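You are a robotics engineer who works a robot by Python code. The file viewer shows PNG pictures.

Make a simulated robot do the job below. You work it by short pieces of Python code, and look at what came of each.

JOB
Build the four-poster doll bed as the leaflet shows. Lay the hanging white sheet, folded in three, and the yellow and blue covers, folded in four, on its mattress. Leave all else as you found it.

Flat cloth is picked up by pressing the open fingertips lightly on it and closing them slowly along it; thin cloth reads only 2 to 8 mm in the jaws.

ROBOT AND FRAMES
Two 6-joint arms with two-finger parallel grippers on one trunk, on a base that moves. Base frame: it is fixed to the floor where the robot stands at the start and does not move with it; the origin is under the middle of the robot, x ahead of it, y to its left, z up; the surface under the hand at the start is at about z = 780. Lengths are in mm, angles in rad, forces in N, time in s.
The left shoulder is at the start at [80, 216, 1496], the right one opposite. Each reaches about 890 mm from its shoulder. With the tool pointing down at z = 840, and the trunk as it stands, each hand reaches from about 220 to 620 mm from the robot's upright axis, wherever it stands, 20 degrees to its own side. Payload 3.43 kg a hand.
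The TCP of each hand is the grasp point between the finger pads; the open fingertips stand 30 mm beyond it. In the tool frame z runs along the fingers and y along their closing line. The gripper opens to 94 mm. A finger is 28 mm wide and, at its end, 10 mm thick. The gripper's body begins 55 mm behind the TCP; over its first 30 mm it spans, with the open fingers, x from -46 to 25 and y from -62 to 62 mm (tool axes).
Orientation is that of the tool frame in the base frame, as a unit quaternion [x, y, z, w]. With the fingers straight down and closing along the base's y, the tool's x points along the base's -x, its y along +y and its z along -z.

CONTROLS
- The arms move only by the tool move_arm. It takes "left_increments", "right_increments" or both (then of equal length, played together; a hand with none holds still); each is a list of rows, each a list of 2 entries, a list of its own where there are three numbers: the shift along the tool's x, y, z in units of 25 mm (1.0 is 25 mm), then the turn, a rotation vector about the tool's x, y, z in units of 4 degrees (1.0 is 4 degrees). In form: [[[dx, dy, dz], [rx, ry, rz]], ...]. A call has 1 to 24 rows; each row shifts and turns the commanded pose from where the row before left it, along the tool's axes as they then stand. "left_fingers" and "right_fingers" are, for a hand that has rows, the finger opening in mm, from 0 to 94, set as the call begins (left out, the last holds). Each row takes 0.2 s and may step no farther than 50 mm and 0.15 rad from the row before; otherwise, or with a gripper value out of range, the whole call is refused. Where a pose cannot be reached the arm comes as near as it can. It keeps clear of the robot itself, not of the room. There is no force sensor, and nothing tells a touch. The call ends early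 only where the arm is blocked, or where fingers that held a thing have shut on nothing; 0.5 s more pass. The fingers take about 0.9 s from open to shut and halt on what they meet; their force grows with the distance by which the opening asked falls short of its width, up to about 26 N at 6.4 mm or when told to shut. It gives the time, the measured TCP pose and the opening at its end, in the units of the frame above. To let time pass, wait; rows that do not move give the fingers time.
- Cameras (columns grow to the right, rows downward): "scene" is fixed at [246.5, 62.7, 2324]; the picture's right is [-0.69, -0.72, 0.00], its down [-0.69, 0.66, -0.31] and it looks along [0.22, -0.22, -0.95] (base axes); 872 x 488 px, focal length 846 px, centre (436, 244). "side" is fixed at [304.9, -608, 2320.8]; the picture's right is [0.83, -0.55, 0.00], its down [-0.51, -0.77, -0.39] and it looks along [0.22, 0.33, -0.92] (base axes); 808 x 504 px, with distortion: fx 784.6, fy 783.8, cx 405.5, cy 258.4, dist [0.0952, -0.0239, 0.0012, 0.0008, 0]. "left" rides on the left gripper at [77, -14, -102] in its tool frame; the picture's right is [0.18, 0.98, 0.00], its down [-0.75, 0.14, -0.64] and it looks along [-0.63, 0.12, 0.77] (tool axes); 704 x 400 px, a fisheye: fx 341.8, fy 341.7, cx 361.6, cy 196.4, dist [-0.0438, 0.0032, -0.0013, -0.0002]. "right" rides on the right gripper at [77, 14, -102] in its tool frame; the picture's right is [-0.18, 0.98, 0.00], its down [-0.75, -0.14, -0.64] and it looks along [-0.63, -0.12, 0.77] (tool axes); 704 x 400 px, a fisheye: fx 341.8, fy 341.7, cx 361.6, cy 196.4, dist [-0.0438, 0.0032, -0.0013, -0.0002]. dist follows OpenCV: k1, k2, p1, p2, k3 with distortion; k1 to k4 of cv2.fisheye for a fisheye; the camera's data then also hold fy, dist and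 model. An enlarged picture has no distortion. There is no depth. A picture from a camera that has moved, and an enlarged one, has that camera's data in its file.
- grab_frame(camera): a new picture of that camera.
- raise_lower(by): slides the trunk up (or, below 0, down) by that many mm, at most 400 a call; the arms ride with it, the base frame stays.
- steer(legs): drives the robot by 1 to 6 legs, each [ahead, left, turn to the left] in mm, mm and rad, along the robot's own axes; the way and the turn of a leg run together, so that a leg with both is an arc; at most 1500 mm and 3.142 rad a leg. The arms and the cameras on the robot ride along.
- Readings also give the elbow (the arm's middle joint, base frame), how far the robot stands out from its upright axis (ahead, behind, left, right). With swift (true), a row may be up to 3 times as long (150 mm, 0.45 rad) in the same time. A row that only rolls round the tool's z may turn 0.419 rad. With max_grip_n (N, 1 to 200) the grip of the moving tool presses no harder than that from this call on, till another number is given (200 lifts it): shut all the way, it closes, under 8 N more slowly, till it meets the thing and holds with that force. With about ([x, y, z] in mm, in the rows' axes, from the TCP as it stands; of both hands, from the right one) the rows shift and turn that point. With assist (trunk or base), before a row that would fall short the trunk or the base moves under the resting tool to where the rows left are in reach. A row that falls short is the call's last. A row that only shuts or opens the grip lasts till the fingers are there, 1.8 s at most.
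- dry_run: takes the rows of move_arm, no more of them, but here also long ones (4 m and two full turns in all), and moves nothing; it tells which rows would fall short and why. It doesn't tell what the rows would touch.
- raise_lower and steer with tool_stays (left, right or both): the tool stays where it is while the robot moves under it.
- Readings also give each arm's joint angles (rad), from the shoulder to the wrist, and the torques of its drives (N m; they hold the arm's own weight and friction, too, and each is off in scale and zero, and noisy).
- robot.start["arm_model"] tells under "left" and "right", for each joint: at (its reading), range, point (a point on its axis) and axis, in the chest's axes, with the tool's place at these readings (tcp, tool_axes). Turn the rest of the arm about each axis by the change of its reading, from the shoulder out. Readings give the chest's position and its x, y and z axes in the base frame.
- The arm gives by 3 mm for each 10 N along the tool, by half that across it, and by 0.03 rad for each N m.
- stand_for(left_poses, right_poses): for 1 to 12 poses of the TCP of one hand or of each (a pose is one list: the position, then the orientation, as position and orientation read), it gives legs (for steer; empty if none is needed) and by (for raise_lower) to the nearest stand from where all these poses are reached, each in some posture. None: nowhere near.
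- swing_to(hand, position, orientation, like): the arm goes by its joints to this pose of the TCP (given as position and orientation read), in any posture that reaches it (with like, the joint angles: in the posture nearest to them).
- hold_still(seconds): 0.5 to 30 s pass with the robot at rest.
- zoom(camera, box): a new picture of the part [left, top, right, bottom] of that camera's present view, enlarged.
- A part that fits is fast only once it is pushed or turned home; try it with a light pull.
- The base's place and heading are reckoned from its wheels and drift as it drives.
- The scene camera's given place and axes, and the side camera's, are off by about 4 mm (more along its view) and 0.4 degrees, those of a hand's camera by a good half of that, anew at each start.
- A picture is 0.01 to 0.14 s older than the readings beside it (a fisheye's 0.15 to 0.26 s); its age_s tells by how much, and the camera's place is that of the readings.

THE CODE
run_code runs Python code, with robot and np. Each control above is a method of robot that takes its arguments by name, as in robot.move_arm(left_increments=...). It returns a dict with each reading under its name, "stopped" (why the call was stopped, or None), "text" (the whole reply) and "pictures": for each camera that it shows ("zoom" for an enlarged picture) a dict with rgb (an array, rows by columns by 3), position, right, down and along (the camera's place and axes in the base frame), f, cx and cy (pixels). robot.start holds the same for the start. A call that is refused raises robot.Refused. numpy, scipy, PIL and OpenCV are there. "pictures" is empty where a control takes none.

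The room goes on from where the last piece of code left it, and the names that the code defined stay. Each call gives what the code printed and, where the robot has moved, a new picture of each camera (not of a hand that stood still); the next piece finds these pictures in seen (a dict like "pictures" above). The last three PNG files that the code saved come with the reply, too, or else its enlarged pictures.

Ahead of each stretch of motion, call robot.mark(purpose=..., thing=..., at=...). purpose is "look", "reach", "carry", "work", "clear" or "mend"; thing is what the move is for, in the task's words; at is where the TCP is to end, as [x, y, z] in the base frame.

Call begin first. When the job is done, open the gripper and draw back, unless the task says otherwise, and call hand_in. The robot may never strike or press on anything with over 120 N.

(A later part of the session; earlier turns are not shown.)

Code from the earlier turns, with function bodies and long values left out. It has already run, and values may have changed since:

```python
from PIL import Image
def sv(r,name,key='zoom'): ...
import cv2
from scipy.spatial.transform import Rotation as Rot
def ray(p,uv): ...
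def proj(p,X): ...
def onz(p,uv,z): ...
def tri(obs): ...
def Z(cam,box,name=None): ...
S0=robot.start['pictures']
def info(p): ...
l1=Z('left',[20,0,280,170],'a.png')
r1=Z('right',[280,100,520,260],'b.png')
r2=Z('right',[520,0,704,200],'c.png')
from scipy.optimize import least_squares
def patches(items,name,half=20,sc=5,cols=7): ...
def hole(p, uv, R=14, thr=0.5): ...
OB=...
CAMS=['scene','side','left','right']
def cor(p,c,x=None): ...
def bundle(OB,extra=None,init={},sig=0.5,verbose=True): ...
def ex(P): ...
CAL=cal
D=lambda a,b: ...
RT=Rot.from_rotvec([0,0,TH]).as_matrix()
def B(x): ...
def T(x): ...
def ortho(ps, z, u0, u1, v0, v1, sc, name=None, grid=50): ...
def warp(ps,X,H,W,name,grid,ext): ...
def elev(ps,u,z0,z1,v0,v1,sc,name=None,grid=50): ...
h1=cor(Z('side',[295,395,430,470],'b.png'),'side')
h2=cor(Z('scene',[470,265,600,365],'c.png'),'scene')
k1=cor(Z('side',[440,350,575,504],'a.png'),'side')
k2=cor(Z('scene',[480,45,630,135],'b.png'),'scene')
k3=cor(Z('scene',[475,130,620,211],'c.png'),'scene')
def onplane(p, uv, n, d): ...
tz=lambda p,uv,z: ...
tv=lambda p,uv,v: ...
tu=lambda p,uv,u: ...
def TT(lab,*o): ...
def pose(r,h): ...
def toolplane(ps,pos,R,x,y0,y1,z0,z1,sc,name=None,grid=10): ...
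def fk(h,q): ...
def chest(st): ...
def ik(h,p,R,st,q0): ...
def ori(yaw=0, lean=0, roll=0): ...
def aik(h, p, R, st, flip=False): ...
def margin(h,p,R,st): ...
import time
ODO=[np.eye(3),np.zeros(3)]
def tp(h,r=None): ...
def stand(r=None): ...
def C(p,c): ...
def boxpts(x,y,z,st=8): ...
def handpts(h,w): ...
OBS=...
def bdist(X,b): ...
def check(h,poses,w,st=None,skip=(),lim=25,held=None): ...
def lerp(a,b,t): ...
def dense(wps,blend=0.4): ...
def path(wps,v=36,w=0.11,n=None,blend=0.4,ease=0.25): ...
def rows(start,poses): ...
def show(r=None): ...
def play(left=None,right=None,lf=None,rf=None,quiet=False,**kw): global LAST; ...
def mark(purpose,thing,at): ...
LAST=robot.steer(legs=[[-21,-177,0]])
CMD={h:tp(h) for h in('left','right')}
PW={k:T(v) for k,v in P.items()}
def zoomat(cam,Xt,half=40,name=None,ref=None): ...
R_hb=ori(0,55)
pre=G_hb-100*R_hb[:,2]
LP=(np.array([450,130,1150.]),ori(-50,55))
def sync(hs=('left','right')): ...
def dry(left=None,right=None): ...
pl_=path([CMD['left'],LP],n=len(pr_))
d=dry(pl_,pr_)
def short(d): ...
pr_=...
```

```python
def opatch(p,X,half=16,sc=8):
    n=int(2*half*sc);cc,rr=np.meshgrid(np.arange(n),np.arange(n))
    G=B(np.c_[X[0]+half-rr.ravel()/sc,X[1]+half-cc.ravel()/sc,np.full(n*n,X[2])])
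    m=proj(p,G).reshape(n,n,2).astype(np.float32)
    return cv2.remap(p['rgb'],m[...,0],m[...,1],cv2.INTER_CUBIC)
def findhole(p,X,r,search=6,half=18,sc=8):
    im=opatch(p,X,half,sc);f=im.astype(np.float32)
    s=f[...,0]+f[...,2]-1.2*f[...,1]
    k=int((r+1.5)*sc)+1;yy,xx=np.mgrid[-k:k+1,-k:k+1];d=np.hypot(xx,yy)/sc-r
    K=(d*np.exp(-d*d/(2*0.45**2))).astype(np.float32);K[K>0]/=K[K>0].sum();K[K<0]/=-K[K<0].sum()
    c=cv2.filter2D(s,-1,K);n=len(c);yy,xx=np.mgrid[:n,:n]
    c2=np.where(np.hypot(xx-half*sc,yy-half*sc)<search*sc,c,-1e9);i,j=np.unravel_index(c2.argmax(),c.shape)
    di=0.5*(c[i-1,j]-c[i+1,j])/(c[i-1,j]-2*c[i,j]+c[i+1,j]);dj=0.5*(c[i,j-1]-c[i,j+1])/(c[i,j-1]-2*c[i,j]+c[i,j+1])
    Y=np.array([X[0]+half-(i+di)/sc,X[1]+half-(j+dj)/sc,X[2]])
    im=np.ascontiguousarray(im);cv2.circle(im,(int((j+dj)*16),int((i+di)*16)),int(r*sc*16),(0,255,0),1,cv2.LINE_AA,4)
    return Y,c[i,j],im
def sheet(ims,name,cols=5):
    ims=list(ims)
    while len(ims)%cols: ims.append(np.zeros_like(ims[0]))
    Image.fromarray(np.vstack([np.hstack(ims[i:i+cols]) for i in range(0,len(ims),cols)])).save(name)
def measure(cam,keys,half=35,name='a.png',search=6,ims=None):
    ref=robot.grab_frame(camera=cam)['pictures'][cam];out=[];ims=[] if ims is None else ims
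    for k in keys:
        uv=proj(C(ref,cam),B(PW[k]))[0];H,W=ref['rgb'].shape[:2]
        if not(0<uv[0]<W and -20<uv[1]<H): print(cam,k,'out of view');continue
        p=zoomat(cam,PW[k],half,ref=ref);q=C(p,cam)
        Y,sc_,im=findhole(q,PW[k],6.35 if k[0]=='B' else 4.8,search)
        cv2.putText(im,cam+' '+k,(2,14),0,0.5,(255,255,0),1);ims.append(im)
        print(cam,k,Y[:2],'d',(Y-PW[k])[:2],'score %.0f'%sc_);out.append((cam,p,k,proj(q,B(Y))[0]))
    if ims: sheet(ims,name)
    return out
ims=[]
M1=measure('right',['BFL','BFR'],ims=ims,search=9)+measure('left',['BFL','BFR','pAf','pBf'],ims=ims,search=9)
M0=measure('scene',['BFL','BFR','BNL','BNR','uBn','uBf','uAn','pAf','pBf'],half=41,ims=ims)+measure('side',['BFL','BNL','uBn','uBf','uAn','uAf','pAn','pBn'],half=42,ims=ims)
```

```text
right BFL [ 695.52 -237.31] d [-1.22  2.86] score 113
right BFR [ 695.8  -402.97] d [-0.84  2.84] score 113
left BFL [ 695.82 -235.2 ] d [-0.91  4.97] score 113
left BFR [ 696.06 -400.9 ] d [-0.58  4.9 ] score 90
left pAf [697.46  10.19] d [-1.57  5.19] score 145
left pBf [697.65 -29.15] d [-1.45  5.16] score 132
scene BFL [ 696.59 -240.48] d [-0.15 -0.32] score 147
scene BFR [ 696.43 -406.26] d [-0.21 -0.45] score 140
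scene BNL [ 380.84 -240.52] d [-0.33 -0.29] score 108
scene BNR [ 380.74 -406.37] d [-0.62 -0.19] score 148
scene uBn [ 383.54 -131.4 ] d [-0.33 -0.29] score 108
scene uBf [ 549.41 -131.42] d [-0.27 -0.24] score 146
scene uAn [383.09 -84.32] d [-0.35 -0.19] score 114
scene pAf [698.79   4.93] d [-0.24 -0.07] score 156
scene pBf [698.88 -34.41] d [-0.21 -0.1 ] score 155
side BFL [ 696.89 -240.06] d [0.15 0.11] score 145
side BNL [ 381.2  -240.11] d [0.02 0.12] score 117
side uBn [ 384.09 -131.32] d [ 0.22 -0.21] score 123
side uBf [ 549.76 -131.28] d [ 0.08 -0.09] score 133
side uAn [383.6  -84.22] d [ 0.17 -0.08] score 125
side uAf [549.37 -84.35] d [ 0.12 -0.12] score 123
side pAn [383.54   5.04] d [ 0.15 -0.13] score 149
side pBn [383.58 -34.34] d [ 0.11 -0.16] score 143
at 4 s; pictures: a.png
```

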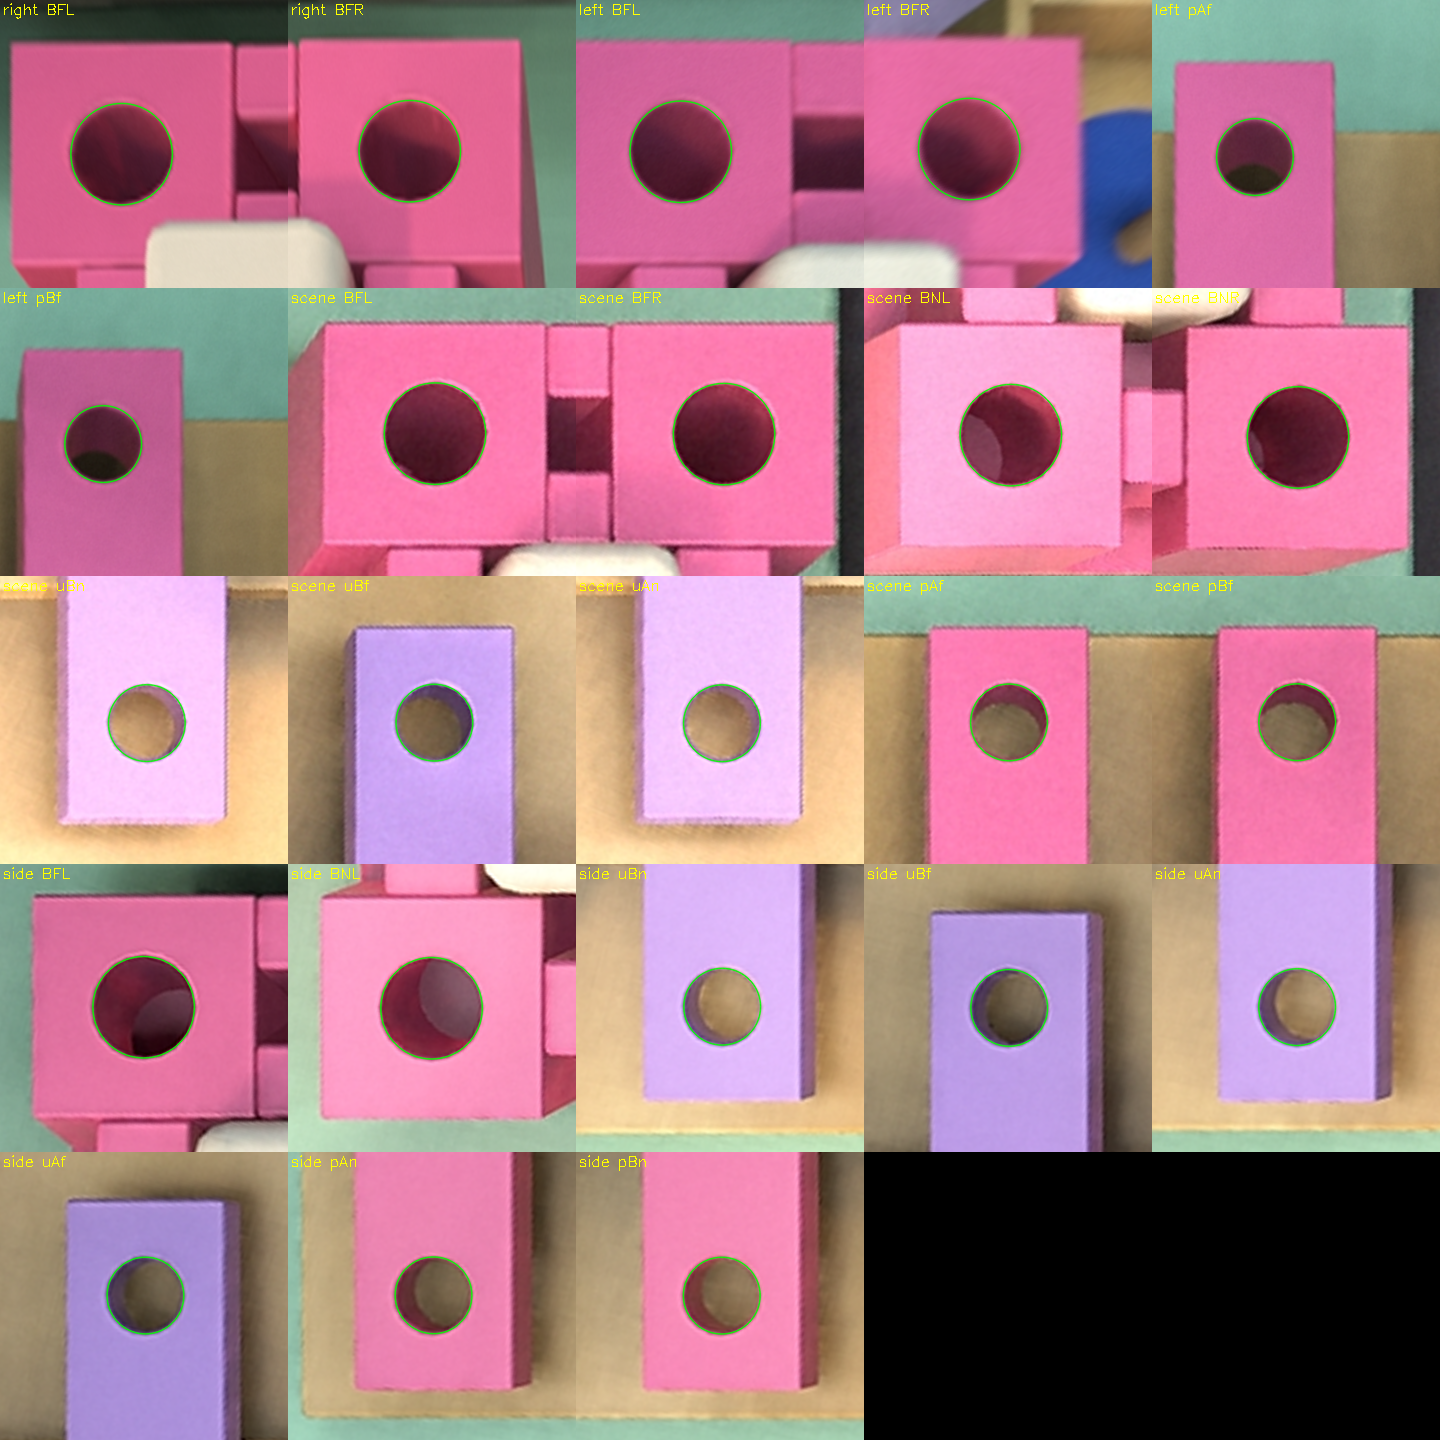

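```python
def setodo(du,dv,dth=0,about=(600,-250,0),dz=0):
    global ODO
    old=[ODO[0].copy(),ODO[1].copy()]
    Rz=Rot.from_rotvec([0,0,dth]).as_matrix();a=B(about)
    ODO[0]=Rz;ODO[1]=a-Rz@a+B([du,dv,dz])
    for h in CMD:
        p,R=CMD[h];p=old[0].T@(B(p)-old[1]);R=old[0].T@RT@R
        CMD[h]=(T(ODO[0]@p+ODO[1]),RT.T@ODO[0]@R)
setodo(1,-3.5)
def go(left=None,right=None,**kw):
    d=dry(left,right)
    if 'every row is in reach' not in d['text']: print('DRY',d['text'][:500]);raise RuntimeError('not in reach')
    r=play(left,right,**kw)
    bad=[k for k in r if 'out of reach' in k]
    if bad: print('SHORT',r[bad[0]]);raise RuntimeError('short')
    return r
R_hb=ori(0,54);G_hb=np.array([434,-178,868.]);pre=G_hb+[0,0,85]
pr_=path([CMD['right'],([560,-400,1010],ori(10,18)),([560,-260,1010],ori(6,28)),([470,-185,985],ori(2,48)),(pre,R_hb)],v=40);check('right',pr_,44)
pl_=path([CMD['left'],LP],n=len(pr_))
mark('reach','headboard',pre)
go(pl_,pr_);print(LAST['chest axes'],LAST['chest position'])
```

```text
right rows 13 joint margin 0.40 {'finger/hb': (20.5, 12)}
left [ 450.98  129.08 1150.5 ] err [ 0.98 -0.92  0.5 ] [0.33 0.12 0.15] w 94.0 tq [-1.19, 9.71, -0.11, 7.83, 0.69, 0.68, 0.03]
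right [ 435.   -178.97  953.5 ] err [ 1.   -0.97  0.5 ] [ 0.48  0.17 -0.17] w 43.9 tq [1.09, 0.69, -0.82, 8.44, -0.79, 0.14, 0.18]
t 7.7 stopped None stand [  38.84 -175.9     0.34 1495.5 ]
[[1.0, 0.0022, -0.0002], [-0.0022, 1.0, 0.0], [0.0002, 0.0, 1.0]] [-20.6, -175.3, 1495.5]
at 8 s; pictures: scene, right, left, side
```

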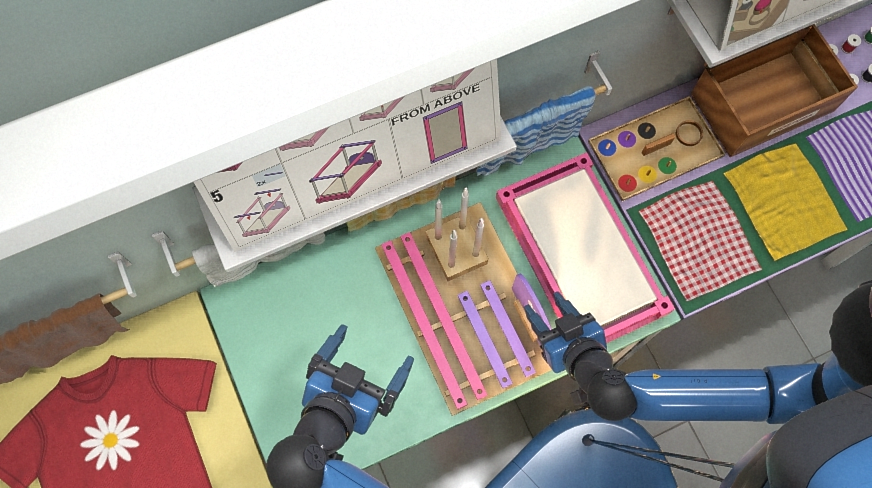

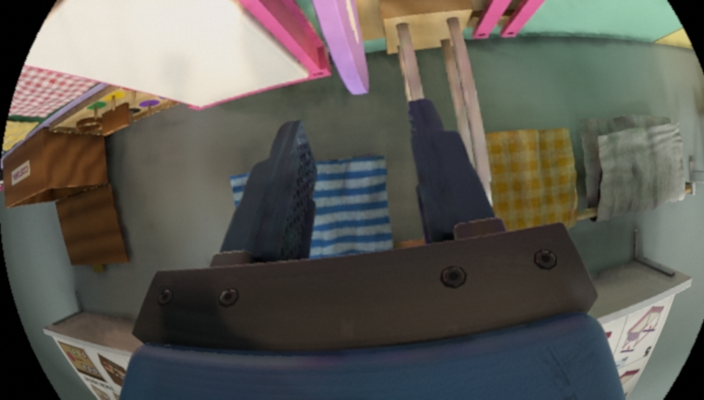

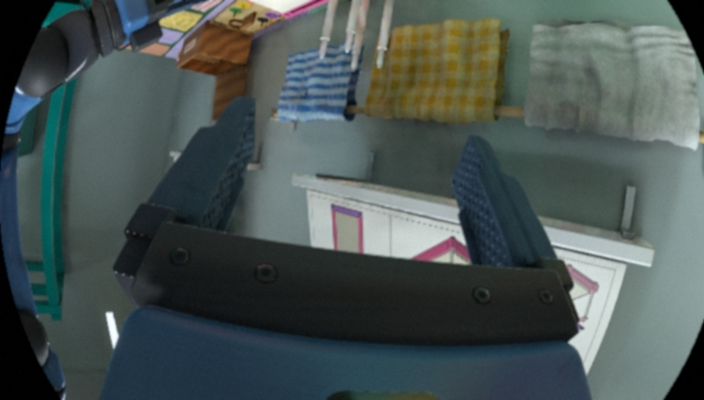

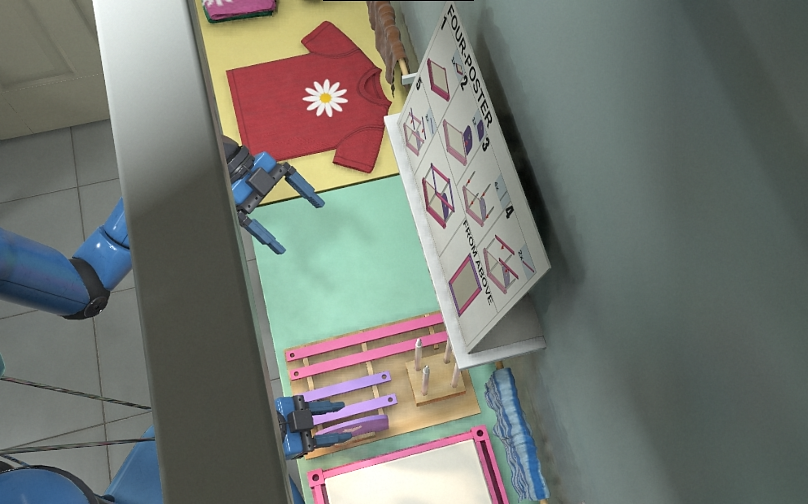

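```python
cl=[C(Z('left',b),'left') for b in([260,0,704,200],[270,30,380,140],[360,0,520,150],[510,0,704,170])]
cr=[C(Z('right',b),'right') for b in([200,60,704,300],[220,120,420,300],[470,90,600,250],[570,90,704,250])]
elev(cl,716,860,1200,-450,380,1.8,'a.png');elev(cr,716,860,1200,-450,380,1.8,'b.png')
M2=measure('right',['BFL','pAf','pBf'],half=35,name='c.png')
```

```text
right BFL [ 695.61 -240.6 ] d [-1.13 -0.44] score 7
right pAf [704.85   4.1 ] d [ 5.82 -0.89] score 27
right pBf [704.88 -34.42] d [ 5.78 -0.11] score 25
at 8 s; pictures: a.png, b.png, c.png
```

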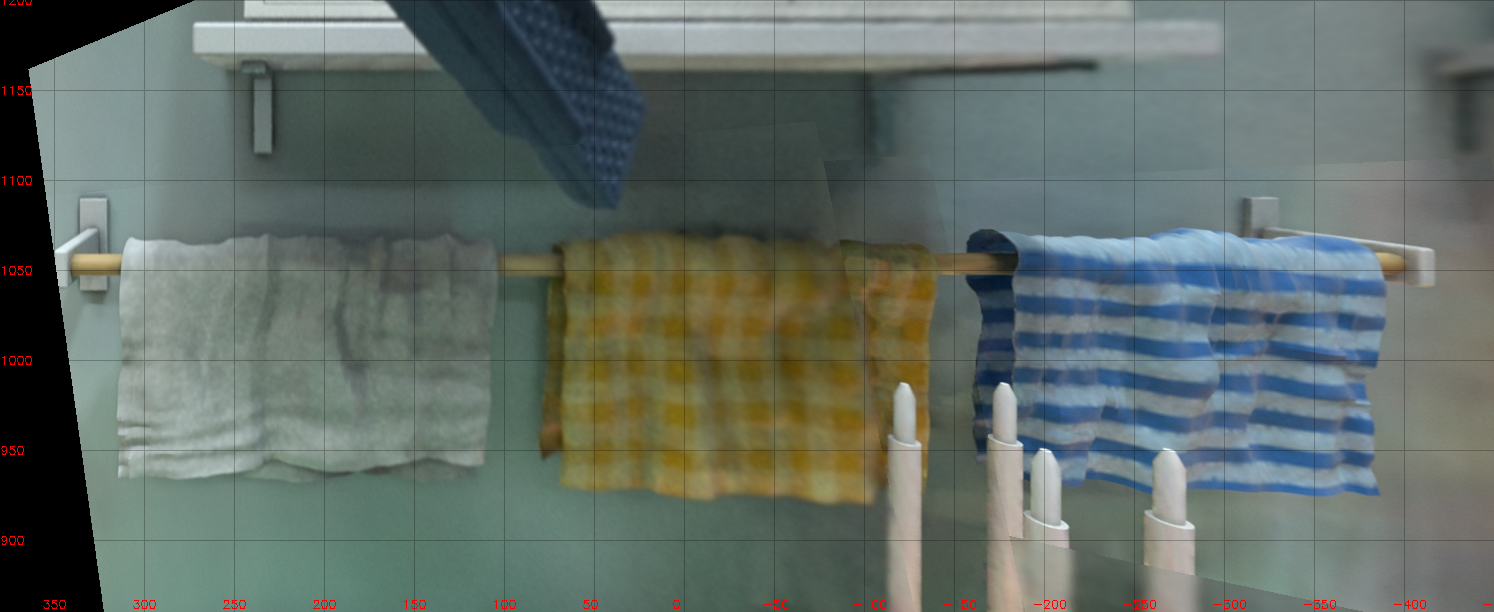

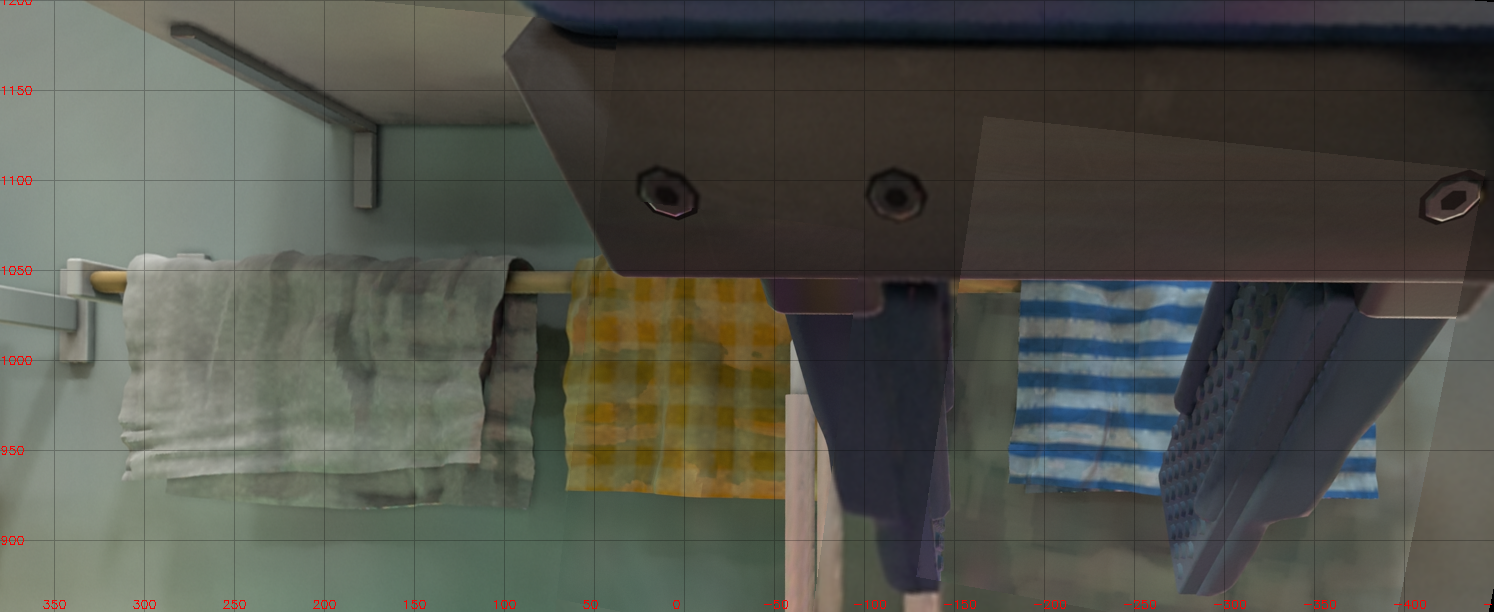

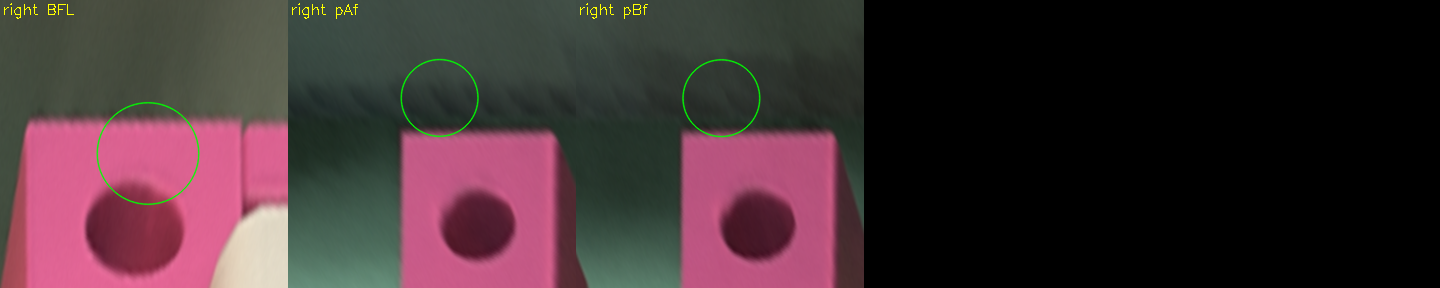

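```python
for k,d in(('BFL',[-10.5,1.2]),('pAf',[-10,-5.5]),('pBf',[-10,-4.5])):
    i=[m[2] for m in M2].index(k);q=C(M2[i][1],'right')
    Y,s_,im=findhole(q,PW[k]+[d[0],d[1],0],6.0 if k[0]=='B' else 4.6,2);print(k,Y-PW[k]);M2[i]=('right',M2[i][1],k,proj(q,B(Y))[0])
lt=Z('left',[310,20,400,90],'a.png')
print(proj(C(lt,'left'),B([PW[k] for k in('tNR','tNL','tFR','tFL')])))
rf_=Z('right',[270,80,450,180],'b.png');rs_=Z('right',[140,230,580,320],'c.png')
```

```text
BFL [-10.63   1.28   0.  ]
pAf [-10.09  -5.67   0.  ]
pBf [-10.11  -4.66   0.  ]
[[ 91.6  404.31]
 [280.37 362.96]
 [329.24 515.8 ]
 [518.3  486.72]]
at 8 s; pictures: a.png, b.png, c.png
```

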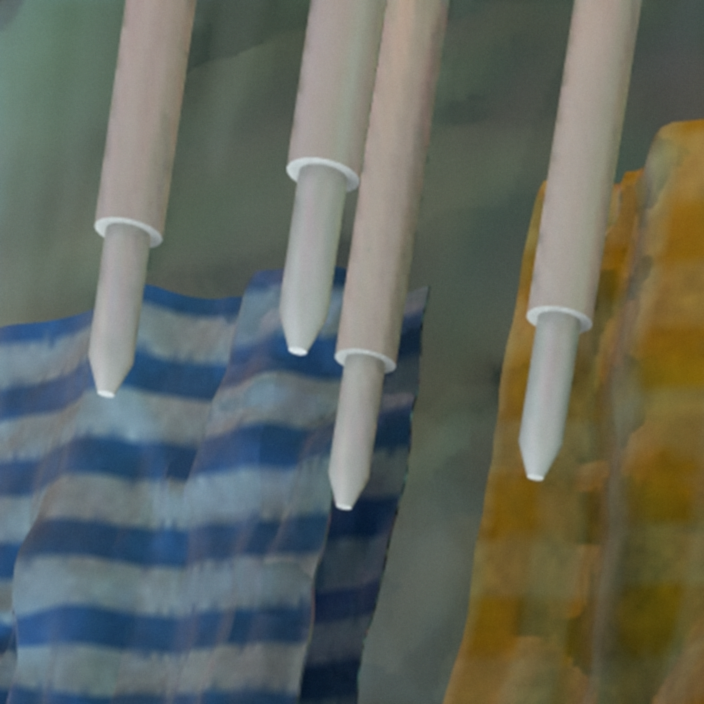

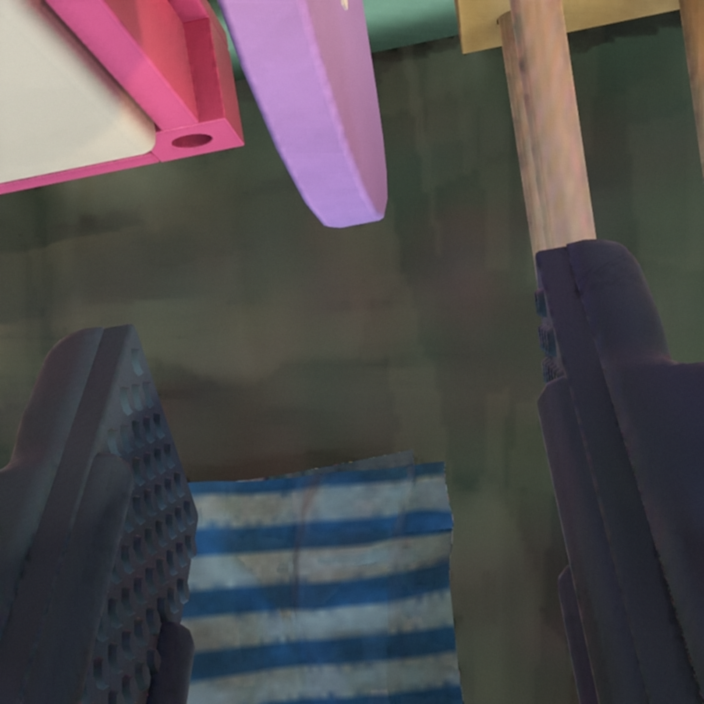

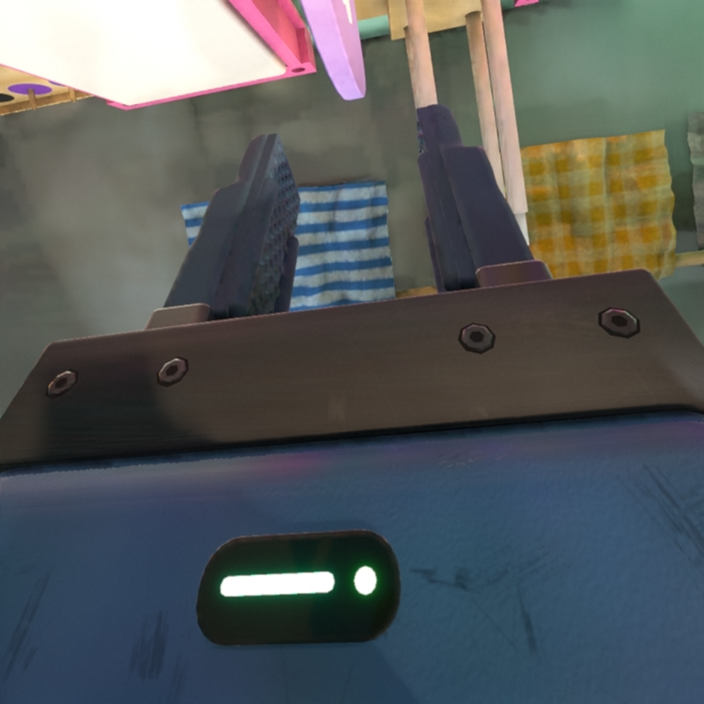

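```python
lf1=Z('left',[200,60,290,150],'a.png');lf2=Z('left',[430,100,520,190],'b.png');ls_=Z('left',[140,230,580,320],'c.png')
```

```text
at 8 s; pictures: a.png, b.png, c.png
```

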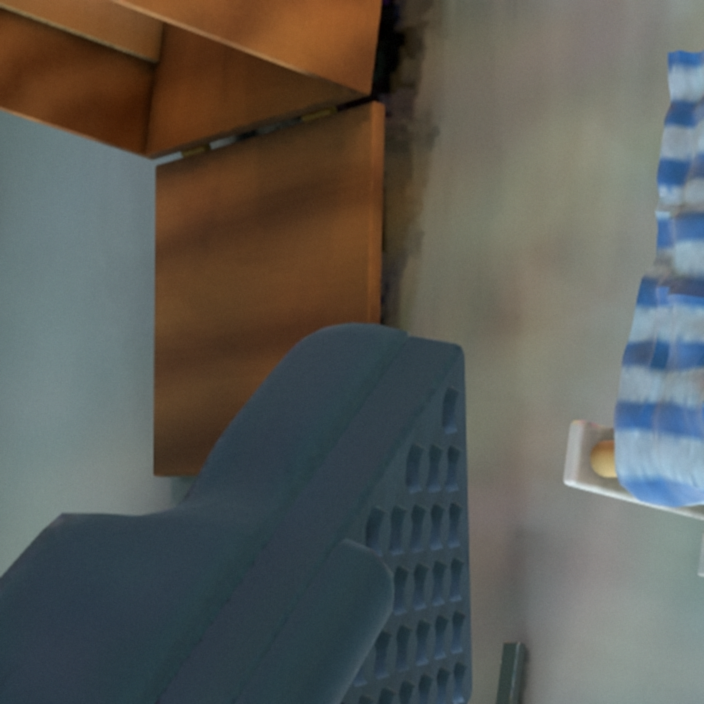

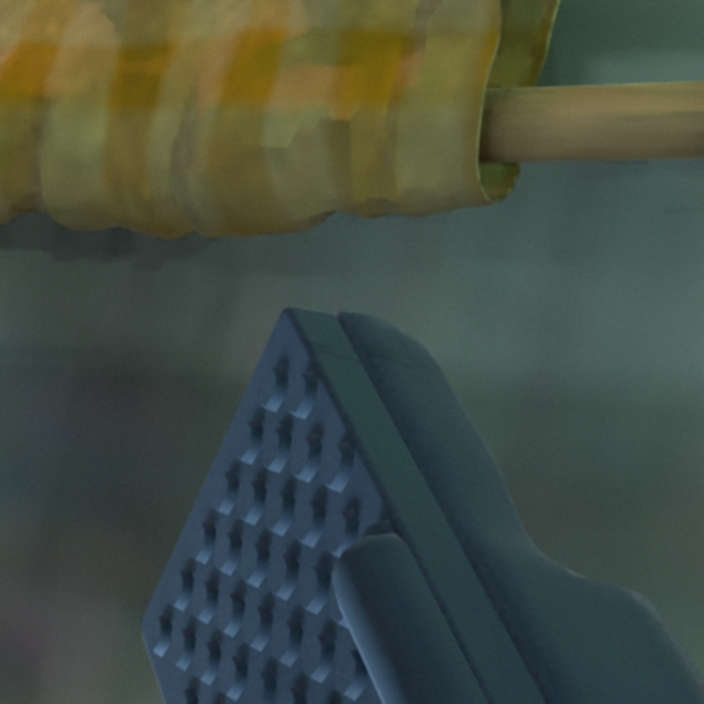

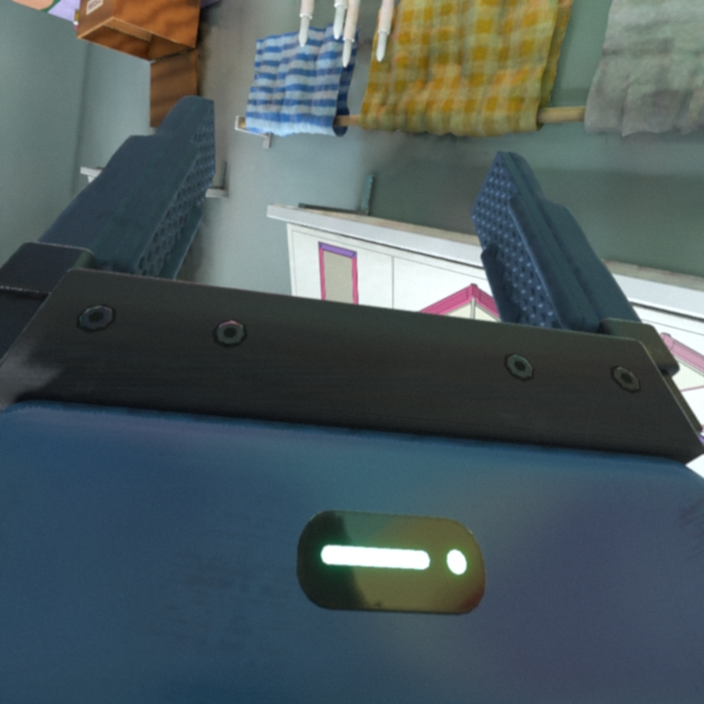

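```python
OBSV=[]  # (cam,pic,key,uv,epoch)
for c,p,d in OB:
    for k,uv in d.items(): OBSV.append((c,p,k,np.array(uv,float),0,0.6))
for c,p,k,uv in M0: OBSV.append((c,p,k,uv,0,0.5))
for c,p,k,uv in M1+M2: OBSV.append((c,p,k,uv,1,1.5))
for k,uv in dict(tNR=(106,394),tNL=(298.5,351),tFR=(343.5,507),tFL=(535.5,477)).items(): OBSV.append(('left',lt,k,np.array(uv,float),1,1.5))
def tooled(p,h,r):
    pos,R=pose(r,h);q=dict(p);q['position']=(np.array(p['position'])-pos)@R
    for k in('right','down','along'): q[k]=np.array(p[k])@R
    return q
TO=[('right',tooled(rf_,'right',LAST),'A',1,43.9,(537,251.5)),('right',tooled(rf_,'right',LAST),'A',-1,43.9,(133,325)),('right',tooled(r1,'right',robot.start),'A',1,94,(531,110)),
('left',tooled(lf1,'left',LAST),'A',-1,94,(462,346)),('left',tooled(lf2,'left',LAST),'A',1,94,(287,307))]
for h,p,uvs in(('right',rs_,[(62,382.5),(172.5,370.5),(477,337.5),(619,322)]),('left',ls_,[(96,317),(230,332.5),(518.5,366.5),(626,379)])):
    for (n,s),uv in zip((('S2',-1),('S1',-1),('S1',1),('S2',1)),uvs): TO.append((h,tooled(p,h,LAST),n,s,0,uv))
GROUPS=[['pAn','pBn','uAn','uBn','uAf','uBf','pAf','pBf'],['BFL','BFR','BNL','BNR'],['tNL','tNR','tFL','tFR']]
EP={1:np.array([1,-3.5,0])};PIV=B([600,-250,0])
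def odo(e):
    Rz=Rot.from_rotvec([0,0,e[2]*1e-3]).as_matrix();return Rz,PIV-Rz@PIV+B([e[0],e[1],0])
def bundle2(verbose=True):
    names=sorted({o[2] for o in OBSV});eps=sorted(EP)
    vk=lambda o:(o[0],tuple(np.round(o[1]['position'],1)))
    views=sorted({vk(o) for o in OBSV if o[0] in('left','right')})
    SC=np.array([1,1,1,1e-3,1e-3,1e-3])
    def unpack(x):
        i=24;cal={c:x[6*j:6*j+6]*SC for j,c in enumerate(CAMS)}
        ep={e:x[i+3*j:i+3*j+3] for j,e in enumerate(eps)};i+=3*len(eps)
        vw={v:x[i+6*j:i+6*j+6]*SC for j,v in enumerate(views)};i+=6*len(views)
        tf=x[i:i+7];i+=7
        return cal,ep,vw,tf,dict(zip(names,x[i:].reshape(-1,3)))
    def res(x):
        cal,ep,vw,tf,Pp=unpack(x);r=[];od={e:odo(ep[e]) for e in eps}
        for o in OBSV:
            c,p,k,uv,e,s=o;X=B(Pp[k]);xx=cal[c]
            if c in('left','right'):
                xx=xx+vw[vk(o)]
                if e: X=od[e][0].T@(X-od[e][1])
            r.append((proj(cor(p,c,xx),X)[0]-uv)/s)
        for h,p,n,s,w,uv in TO:
            X={'A':[tf[0],s*(w/2+tf[2]),tf[1]],'S1':[tf[3],s*tf[5],tf[4]],'S2':[tf[3],s*tf[6],tf[4]]}[n]
            r.append((proj(cor(p,h,cal[h]),X)[0]-uv)/(3 if n=='A' else 1))
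        for c in CAMS: r.append(cal[c]/((1 if c in('scene','side') else 0.55)*np.array([3,3,5,.005,.005,.005])))
        for v in views: r.append(vw[v]/np.array([.4,.4,.4,.001,.001,.001]))
        r.append([(tf[0]-13.3)/0.8,(tf[1]-30)/0.5,tf[2]/0.3,(tf[3]-24)/1.5])
        for e in eps: r.append((ep[e]-EP[e])/20)
        for g in GROUPS:
            m=np.mean([Pp[k][2] for k in g]);r.append([(Pp[k][2]-m)/0.15 for k in g])
        return np.concatenate(r)
    x0=np.r_[np.concatenate([CAL[c]/SC for c in CAMS]),np.ravel([EP[e] for e in eps]),np.zeros(6*len(views)),[13.5,30,0,24,-65,22,41],np.ravel([PW[k] for k in names])]
    s=least_squares(res,x0,loss='soft_l1',f_scale=2,max_nfev=25)
    sd_=np.sqrt(np.diag(np.linalg.pinv(s.jac.T@s.jac)))
    cal,ep,vw,tf,Pp=unpack(s.x);c2,e2,_,t2,P2=unpack(sd_)
    if verbose:
        print('cost',s.cost,len(s.fun),'max',np.abs(s.fun).max(),np.abs(s.fun).argmax())
        for c in CAMS: print(c,cal[c]/SC,c2[c]/SC)
        for e in eps: print('epoch',e,ep[e],e2[e])
        for v in views: print(v[0],vw[v]/SC)
        print('tool',tf)
        for k in names: print(k,Pp[k],P2[k])
    return cal,ep,Pp
t0=time.time();cal,ep,Pp=bundle2();print(time.time()-t0)
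```

```text
cost 22.959624372723326 255 max 2.013923518943257 234
scene [ 0.22 -1.54  2.75  4.47  3.89 -2.72] [2.02 2.08 1.76 1.34 1.33 1.26]
side [-0.04 -1.02  0.33  0.32  4.3   1.31] [2.27 2.25 1.8  1.53 1.52 1.3 ]
left [ 1.12 -0.03  1.74  1.65 -0.35 -3.73] [0.2  0.57 0.59 1.21 1.09 1.08]
right [ 1.16  0.37  5.   -1.81 -1.36  0.52] [0.22 0.57 0.59 1.54 1.28 1.04]
epoch 1 [ 0.11 -2.8  -0.52] [0.69 0.61 1.77]
left [-0.31  0.01  0.22 -0.32 -0.63  0.09]
left [ 0.01 -0.22 -0.07  0.64  0.12  0.07]
left [ 0.05  0.2  -0.12 -0.22  0.21 -0.43]
right [-0.15 -0.21  0.17  0.47 -0.66  0.02]
right [ 0.52  0.34 -0.23 -0.46  1.75  0.48]
right [-0.07 -0.09 -0.   -0.09 -0.73 -0.27]
tool [ 13.32  29.82   0.6   24.21 -63.74  21.39  39.05]
BFL [ 699.14 -239.05  824.33] [0.66 0.53 0.82]
BFR [ 699.21 -404.98  824.37] [0.72 0.62 0.82]
BNL [ 383.28 -239.37  824.35] [0.68 0.48 0.81]
BNR [ 383.4  -405.26  824.33] [0.75 0.58 0.82]
pAf [701.26   6.29 803.18] [0.74 0.53 0.86]
pAn [385.41   6.14 803.22] [0.7  0.51 0.86]
pBf [701.41 -33.08 803.18] [0.72 0.52 0.85]
pBn [385.5  -33.25 803.21] [0.69 0.49 0.86]
tFL [ 677.45  -85.81 1004.19] [0.73 0.58 0.72]
tFR [ 677.78 -135.75 1004.19] [0.72 0.62 0.73]
tNL [ 617.98  -85.99 1004.21] [0.64 0.51 0.71]
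tNR [ 618.07 -135.57 1004.22] [0.63 0.53 0.72]
uAf [551.48 -83.2  803.21] [0.65 0.47 0.86]
uAn [385.49 -83.24 803.21] [0.68 0.47 0.85]
uBf [ 551.9  -130.22  803.22] [0.64 0.46 0.85]
uBn [ 386.   -130.34  803.18] [0.68 0.47 0.85]
5.168664455413818
at 8 s; pictures: none, as the robot has not moved
```

```python
CAL=cal;EP=ep;PW=Pp;setodo(ep[1][0],ep[1][1],ep[1][2]*1e-3)
for k in OBS:
    if k not in('wall','table'): b=np.array(OBS[k],float)+np.array([2.2,1,-2])[:,None];OBS[k]=tuple(map(tuple,b))
OBS['brk1']=((660,781),(-180,-163),(1158,1168));OBS['brk2']=((660,781),(225,242),(1158,1168))
q=C(rf_,'right');print(tu(q,[(326,226),(385,217)],533))
hz=Z('right',[290,0,400,60],'a.png');q=C(hz,'right')
ortho([q],912,400,560,-200,-155,6,'b.png',grid=5)
show()
```

```text
[[ 533.   -185.91  897.83]
 [ 533.   -175.43  898.22]]
left [ 450.29  129.85 1150.5 ] err [ 0.98 -0.92  0.5 ] [0.33 0.12 0.15] w 94.0 tq [-1.19, 9.71, -0.11, 7.83, 0.69, 0.68, 0.03]
right [ 434.15 -178.19  953.5 ] err [ 1.   -0.97  0.5 ] [ 0.48  0.17 -0.17] w 43.9 tq [1.09, 0.69, -0.82, 8.44, -0.79, 0.14, 0.18]
t 7.7 stopped None stand [  37.98 -174.91    0.33 1495.5 ]
at 8 s; pictures: a.png, b.png
```

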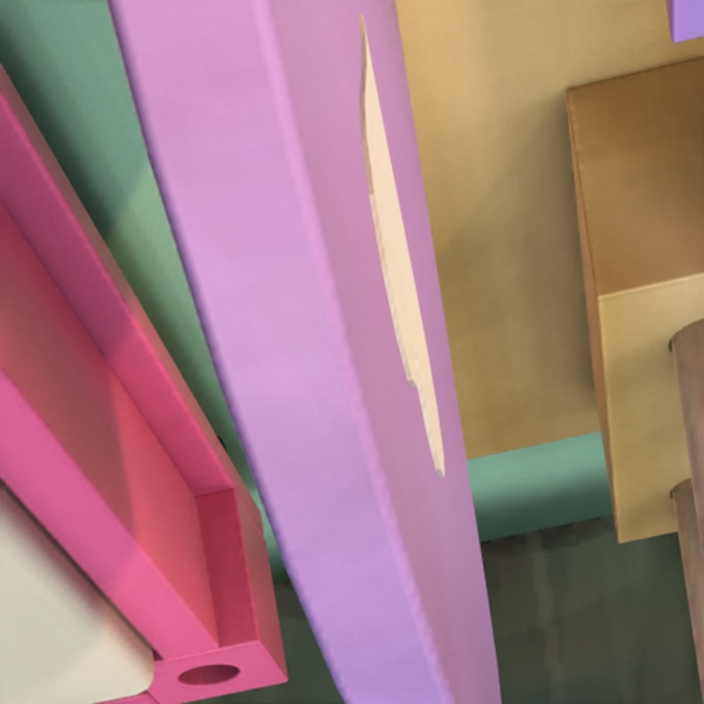

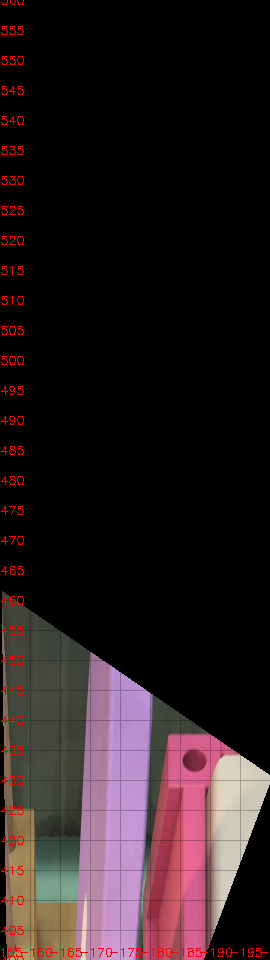

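```python
def refix(p,c):
    q=dict(p);s=cor(S0[c],c)
    for k in('position','right','down','along'): q[k]=s[k]
    return q
h1,h2,k1,k2,k3=refix(h1,'side'),refix(h2,'scene'),refix(k1,'side'),refix(k2,'scene'),refix(k3,'scene')
l1_,r1_,r2_=cor(l1,'left'),cor(r1,'right'),cor(r2,'right')
def vplane(ps,v,u0,u1,z0,z1,sc,name=None,grid=10):
    W=int((u1-u0)*sc);H=int((z1-z0)*sc);cc,rr=np.meshgrid(np.arange(W),np.arange(H))
    X=B(np.c_[u1-cc.ravel()/sc,np.full(W*H,v),z1-rr.ravel()/sc])
    return warp(ps,X,H,W,name,grid,(z0,z1,u0,u1,sc))
a=vplane([l1_],-173.5,385,555,770,930,4);b=vplane([h2],-173.5,385,555,770,930,4);c=vplane([r2_],-181.5,385,555,770,930,4);d=vplane([h1],-181.5,385,555,770,930,4)
Image.fromarray(np.vstack([np.hstack([a,b]),np.hstack([c,d])])).save('a.png')
```

```text
at 8 s; pictures: a.png
```

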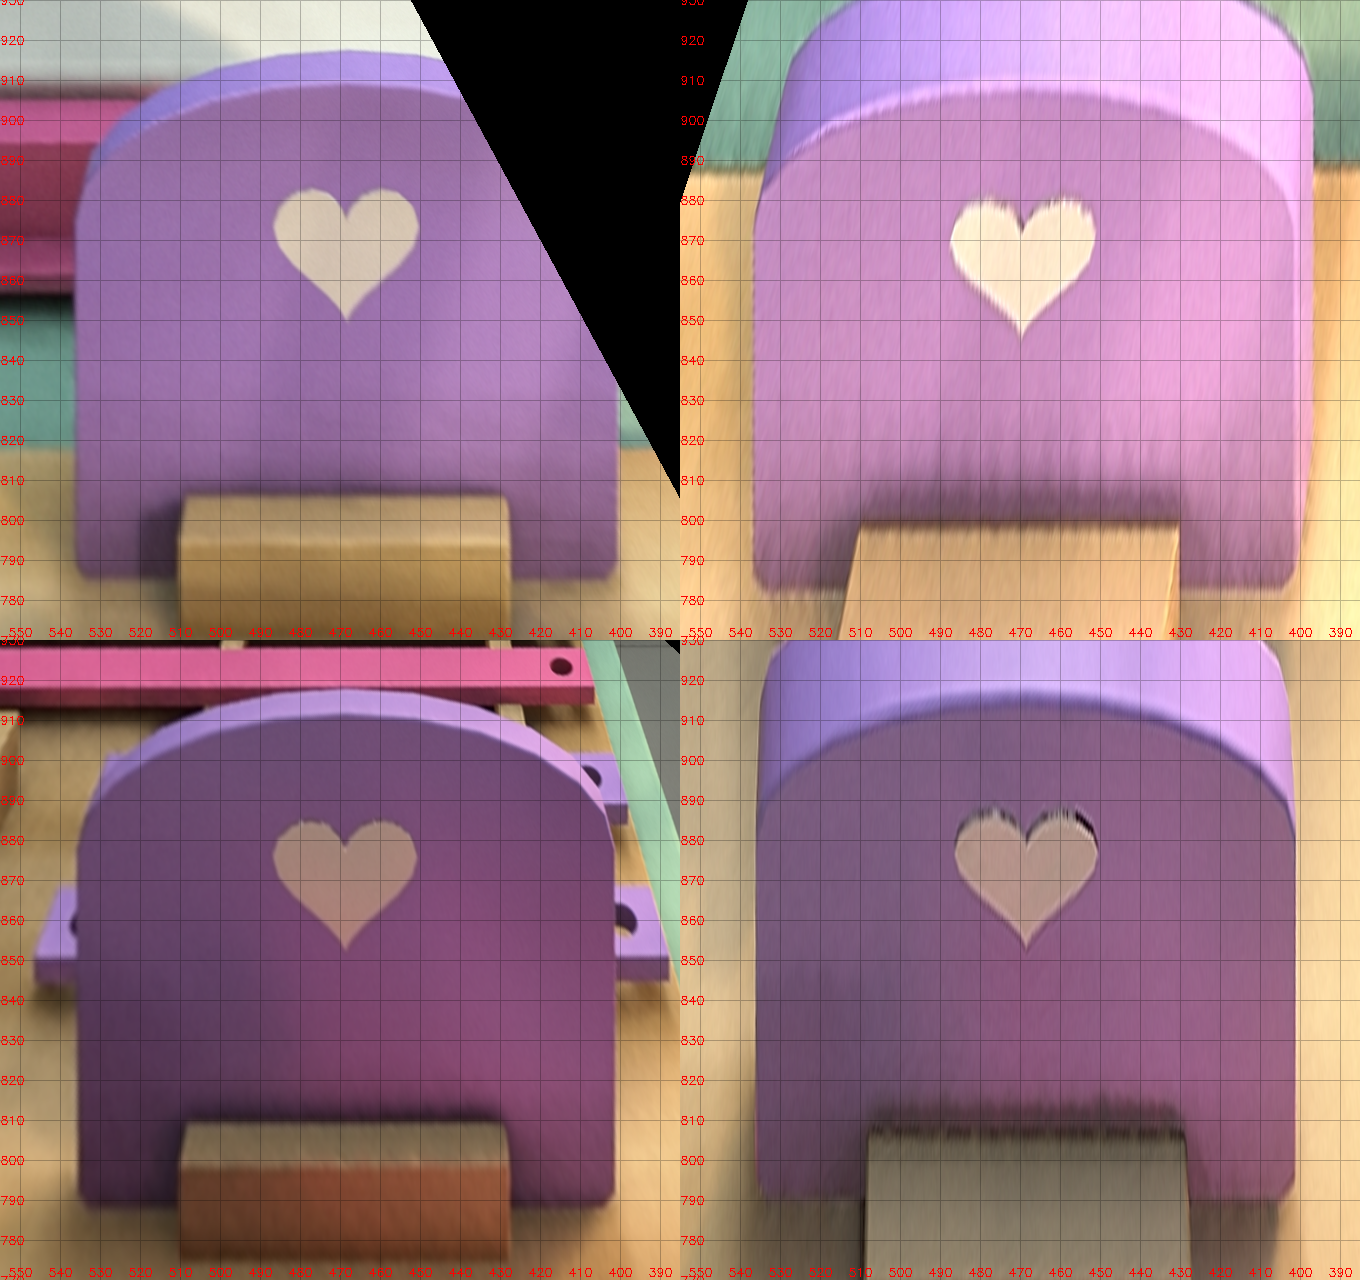

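```python
sync()
G_hb=np.array([436,-176.7,866.])
mark('reach','headboard',G_hb)
pr_=path([CMD['right'],(G_hb+[0,0,40],R_hb),(G_hb,R_hb)],v=24);check('right',pr_,44,skip=('hb',))
go(None,pr_)
def grip(h,w,n=1,**kw):
    pp=[CMD[h]]*n
    return play(**{h:pp,h[0]+'f':w},**kw)
grip('right',0)
```

```text
right rows 5 joint margin 0.63 {'finger/bed': (17.7, 4)}
left [ 450.38  129.88 1150.5 ] err [0.09 0.03 0.  ] [0. 0. 0.] w 94.0 tq [-0.83, 9.37, -0.17, 7.88, 0.78, 0.65, -0.01]
right [ 435.78 -177.09  865.6 ] err [-0.22 -0.39 -0.4 ] [ 0.02 -0.17  0.3 ] w 43.9 tq [0.31, 1.35, -0.71, 7.54, -0.63, -0.33, 0.2]
t 9.2 stopped None stand [  38.08 -174.88    0.33 1495.5 ]
left [ 450.29  129.85 1150.5 ] err [0. 0. 0.] [0. 0. 0.] w 94.0 tq [-0.82, 9.22, -0.24, 7.86, 0.75, 0.6, -0.02]
right [ 435.78 -177.09  865.6 ] err [-0.22 -0.39 -0.4 ] [ 0.02 -0.17  0.3 ] w 11.8 tq [0.92, 0.39, -0.7, 7.43, -0.26, -0.15, 0.17]
t 10.1 stopped None stand [  37.89 -174.95    0.33 1495.6 ]
at 10 s; pictures: scene, right, side
```

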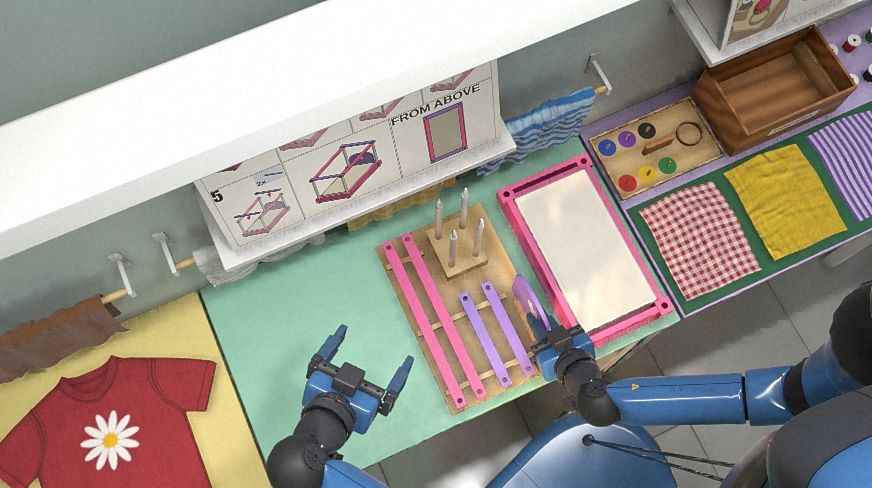

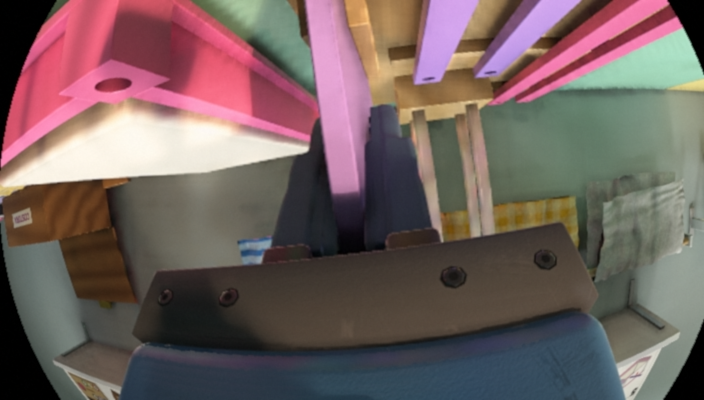

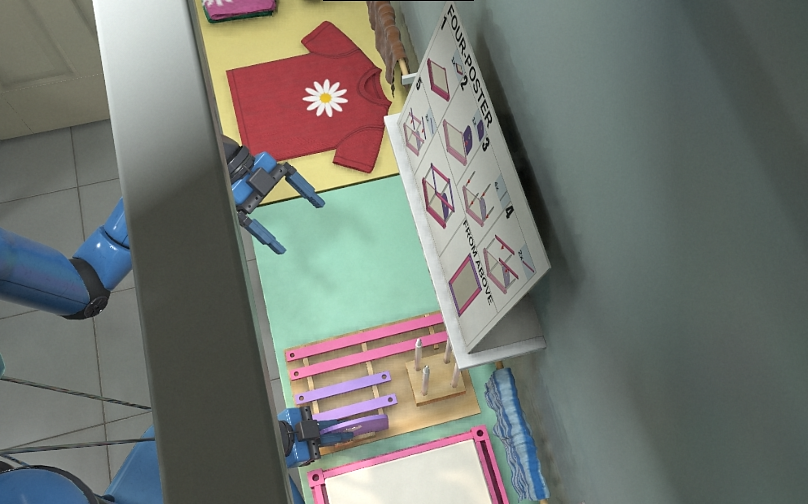

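```python
HB0=tp('right')
held=(boxpts((401.5,536),(-180.6,-172.8),(787,910))-HB0[0])@HB0[1]
del OBS['hb']
mid=(np.array([560,-335,985.]),ori(45,54))
pr_=path([CMD['right'],(G_hb+[0,0,85],R_hb),([490,-215,975],ori(10,54)),([580,-335,985],ori(40,54))],v=38,blend=0.35)
check('right',pr_,8,held=held);print(short(dry(None,pr_)))
for z in(1495,1370):
    for p,R in[(np.array([580,-335,985.]),ori(40,54)),(np.array([580,-335,985.]),ori(60,54)),(np.array([600,-345,935.]),ori(70,54)),(np.array([640,-355,925.]),ori(88,54))]:
        st=stand()[:3]+(z,);s=aik('right',p,R,st);print(z,p,margin('right',p,R,st),s and np.round((s['elbow']-chest(st)[0])@chest(st)[1]))
```

```text
right rows 11 joint margin 0.15 {'held/table': (20.1, 0), 'held/board': (15.1, 0)}
right hand would fall short: row 9, 10, 11 (row 9: the arm would meet the robot's body; short by 22.0 mm and 0.07 rad; another posture of the arm reaches the last pose; with assist the robot looks for a place from which the rows are in reach)
1495 [ 580. -335.  985.] 0.7666573466879019 [  52. -194. -362.]
1495 [ 580. -335.  985.] 0.4813560751612189 [  94. -228. -364.]
1495 [ 600. -345.  935.] 0.44241644371733324 [ 140. -269. -355.]
1495 [ 640. -355.  925.] 0.200820507874783 [ 229. -339. -308.]
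1370 [ 580. -335.  985.] 0.40689677696569304 [  63. -203. -364.]
1370 [ 580. -335.  985.] 0.24752314772028905 [ 105. -238. -363.]
1370 [ 600. -345.  935.] 0.20770901187462143 [ 134. -263. -357.]
1370 [ 640. -355.  925.] 0.05667789993186867 [ 204. -318. -327.]
at 10 s; pictures: scene, side
```

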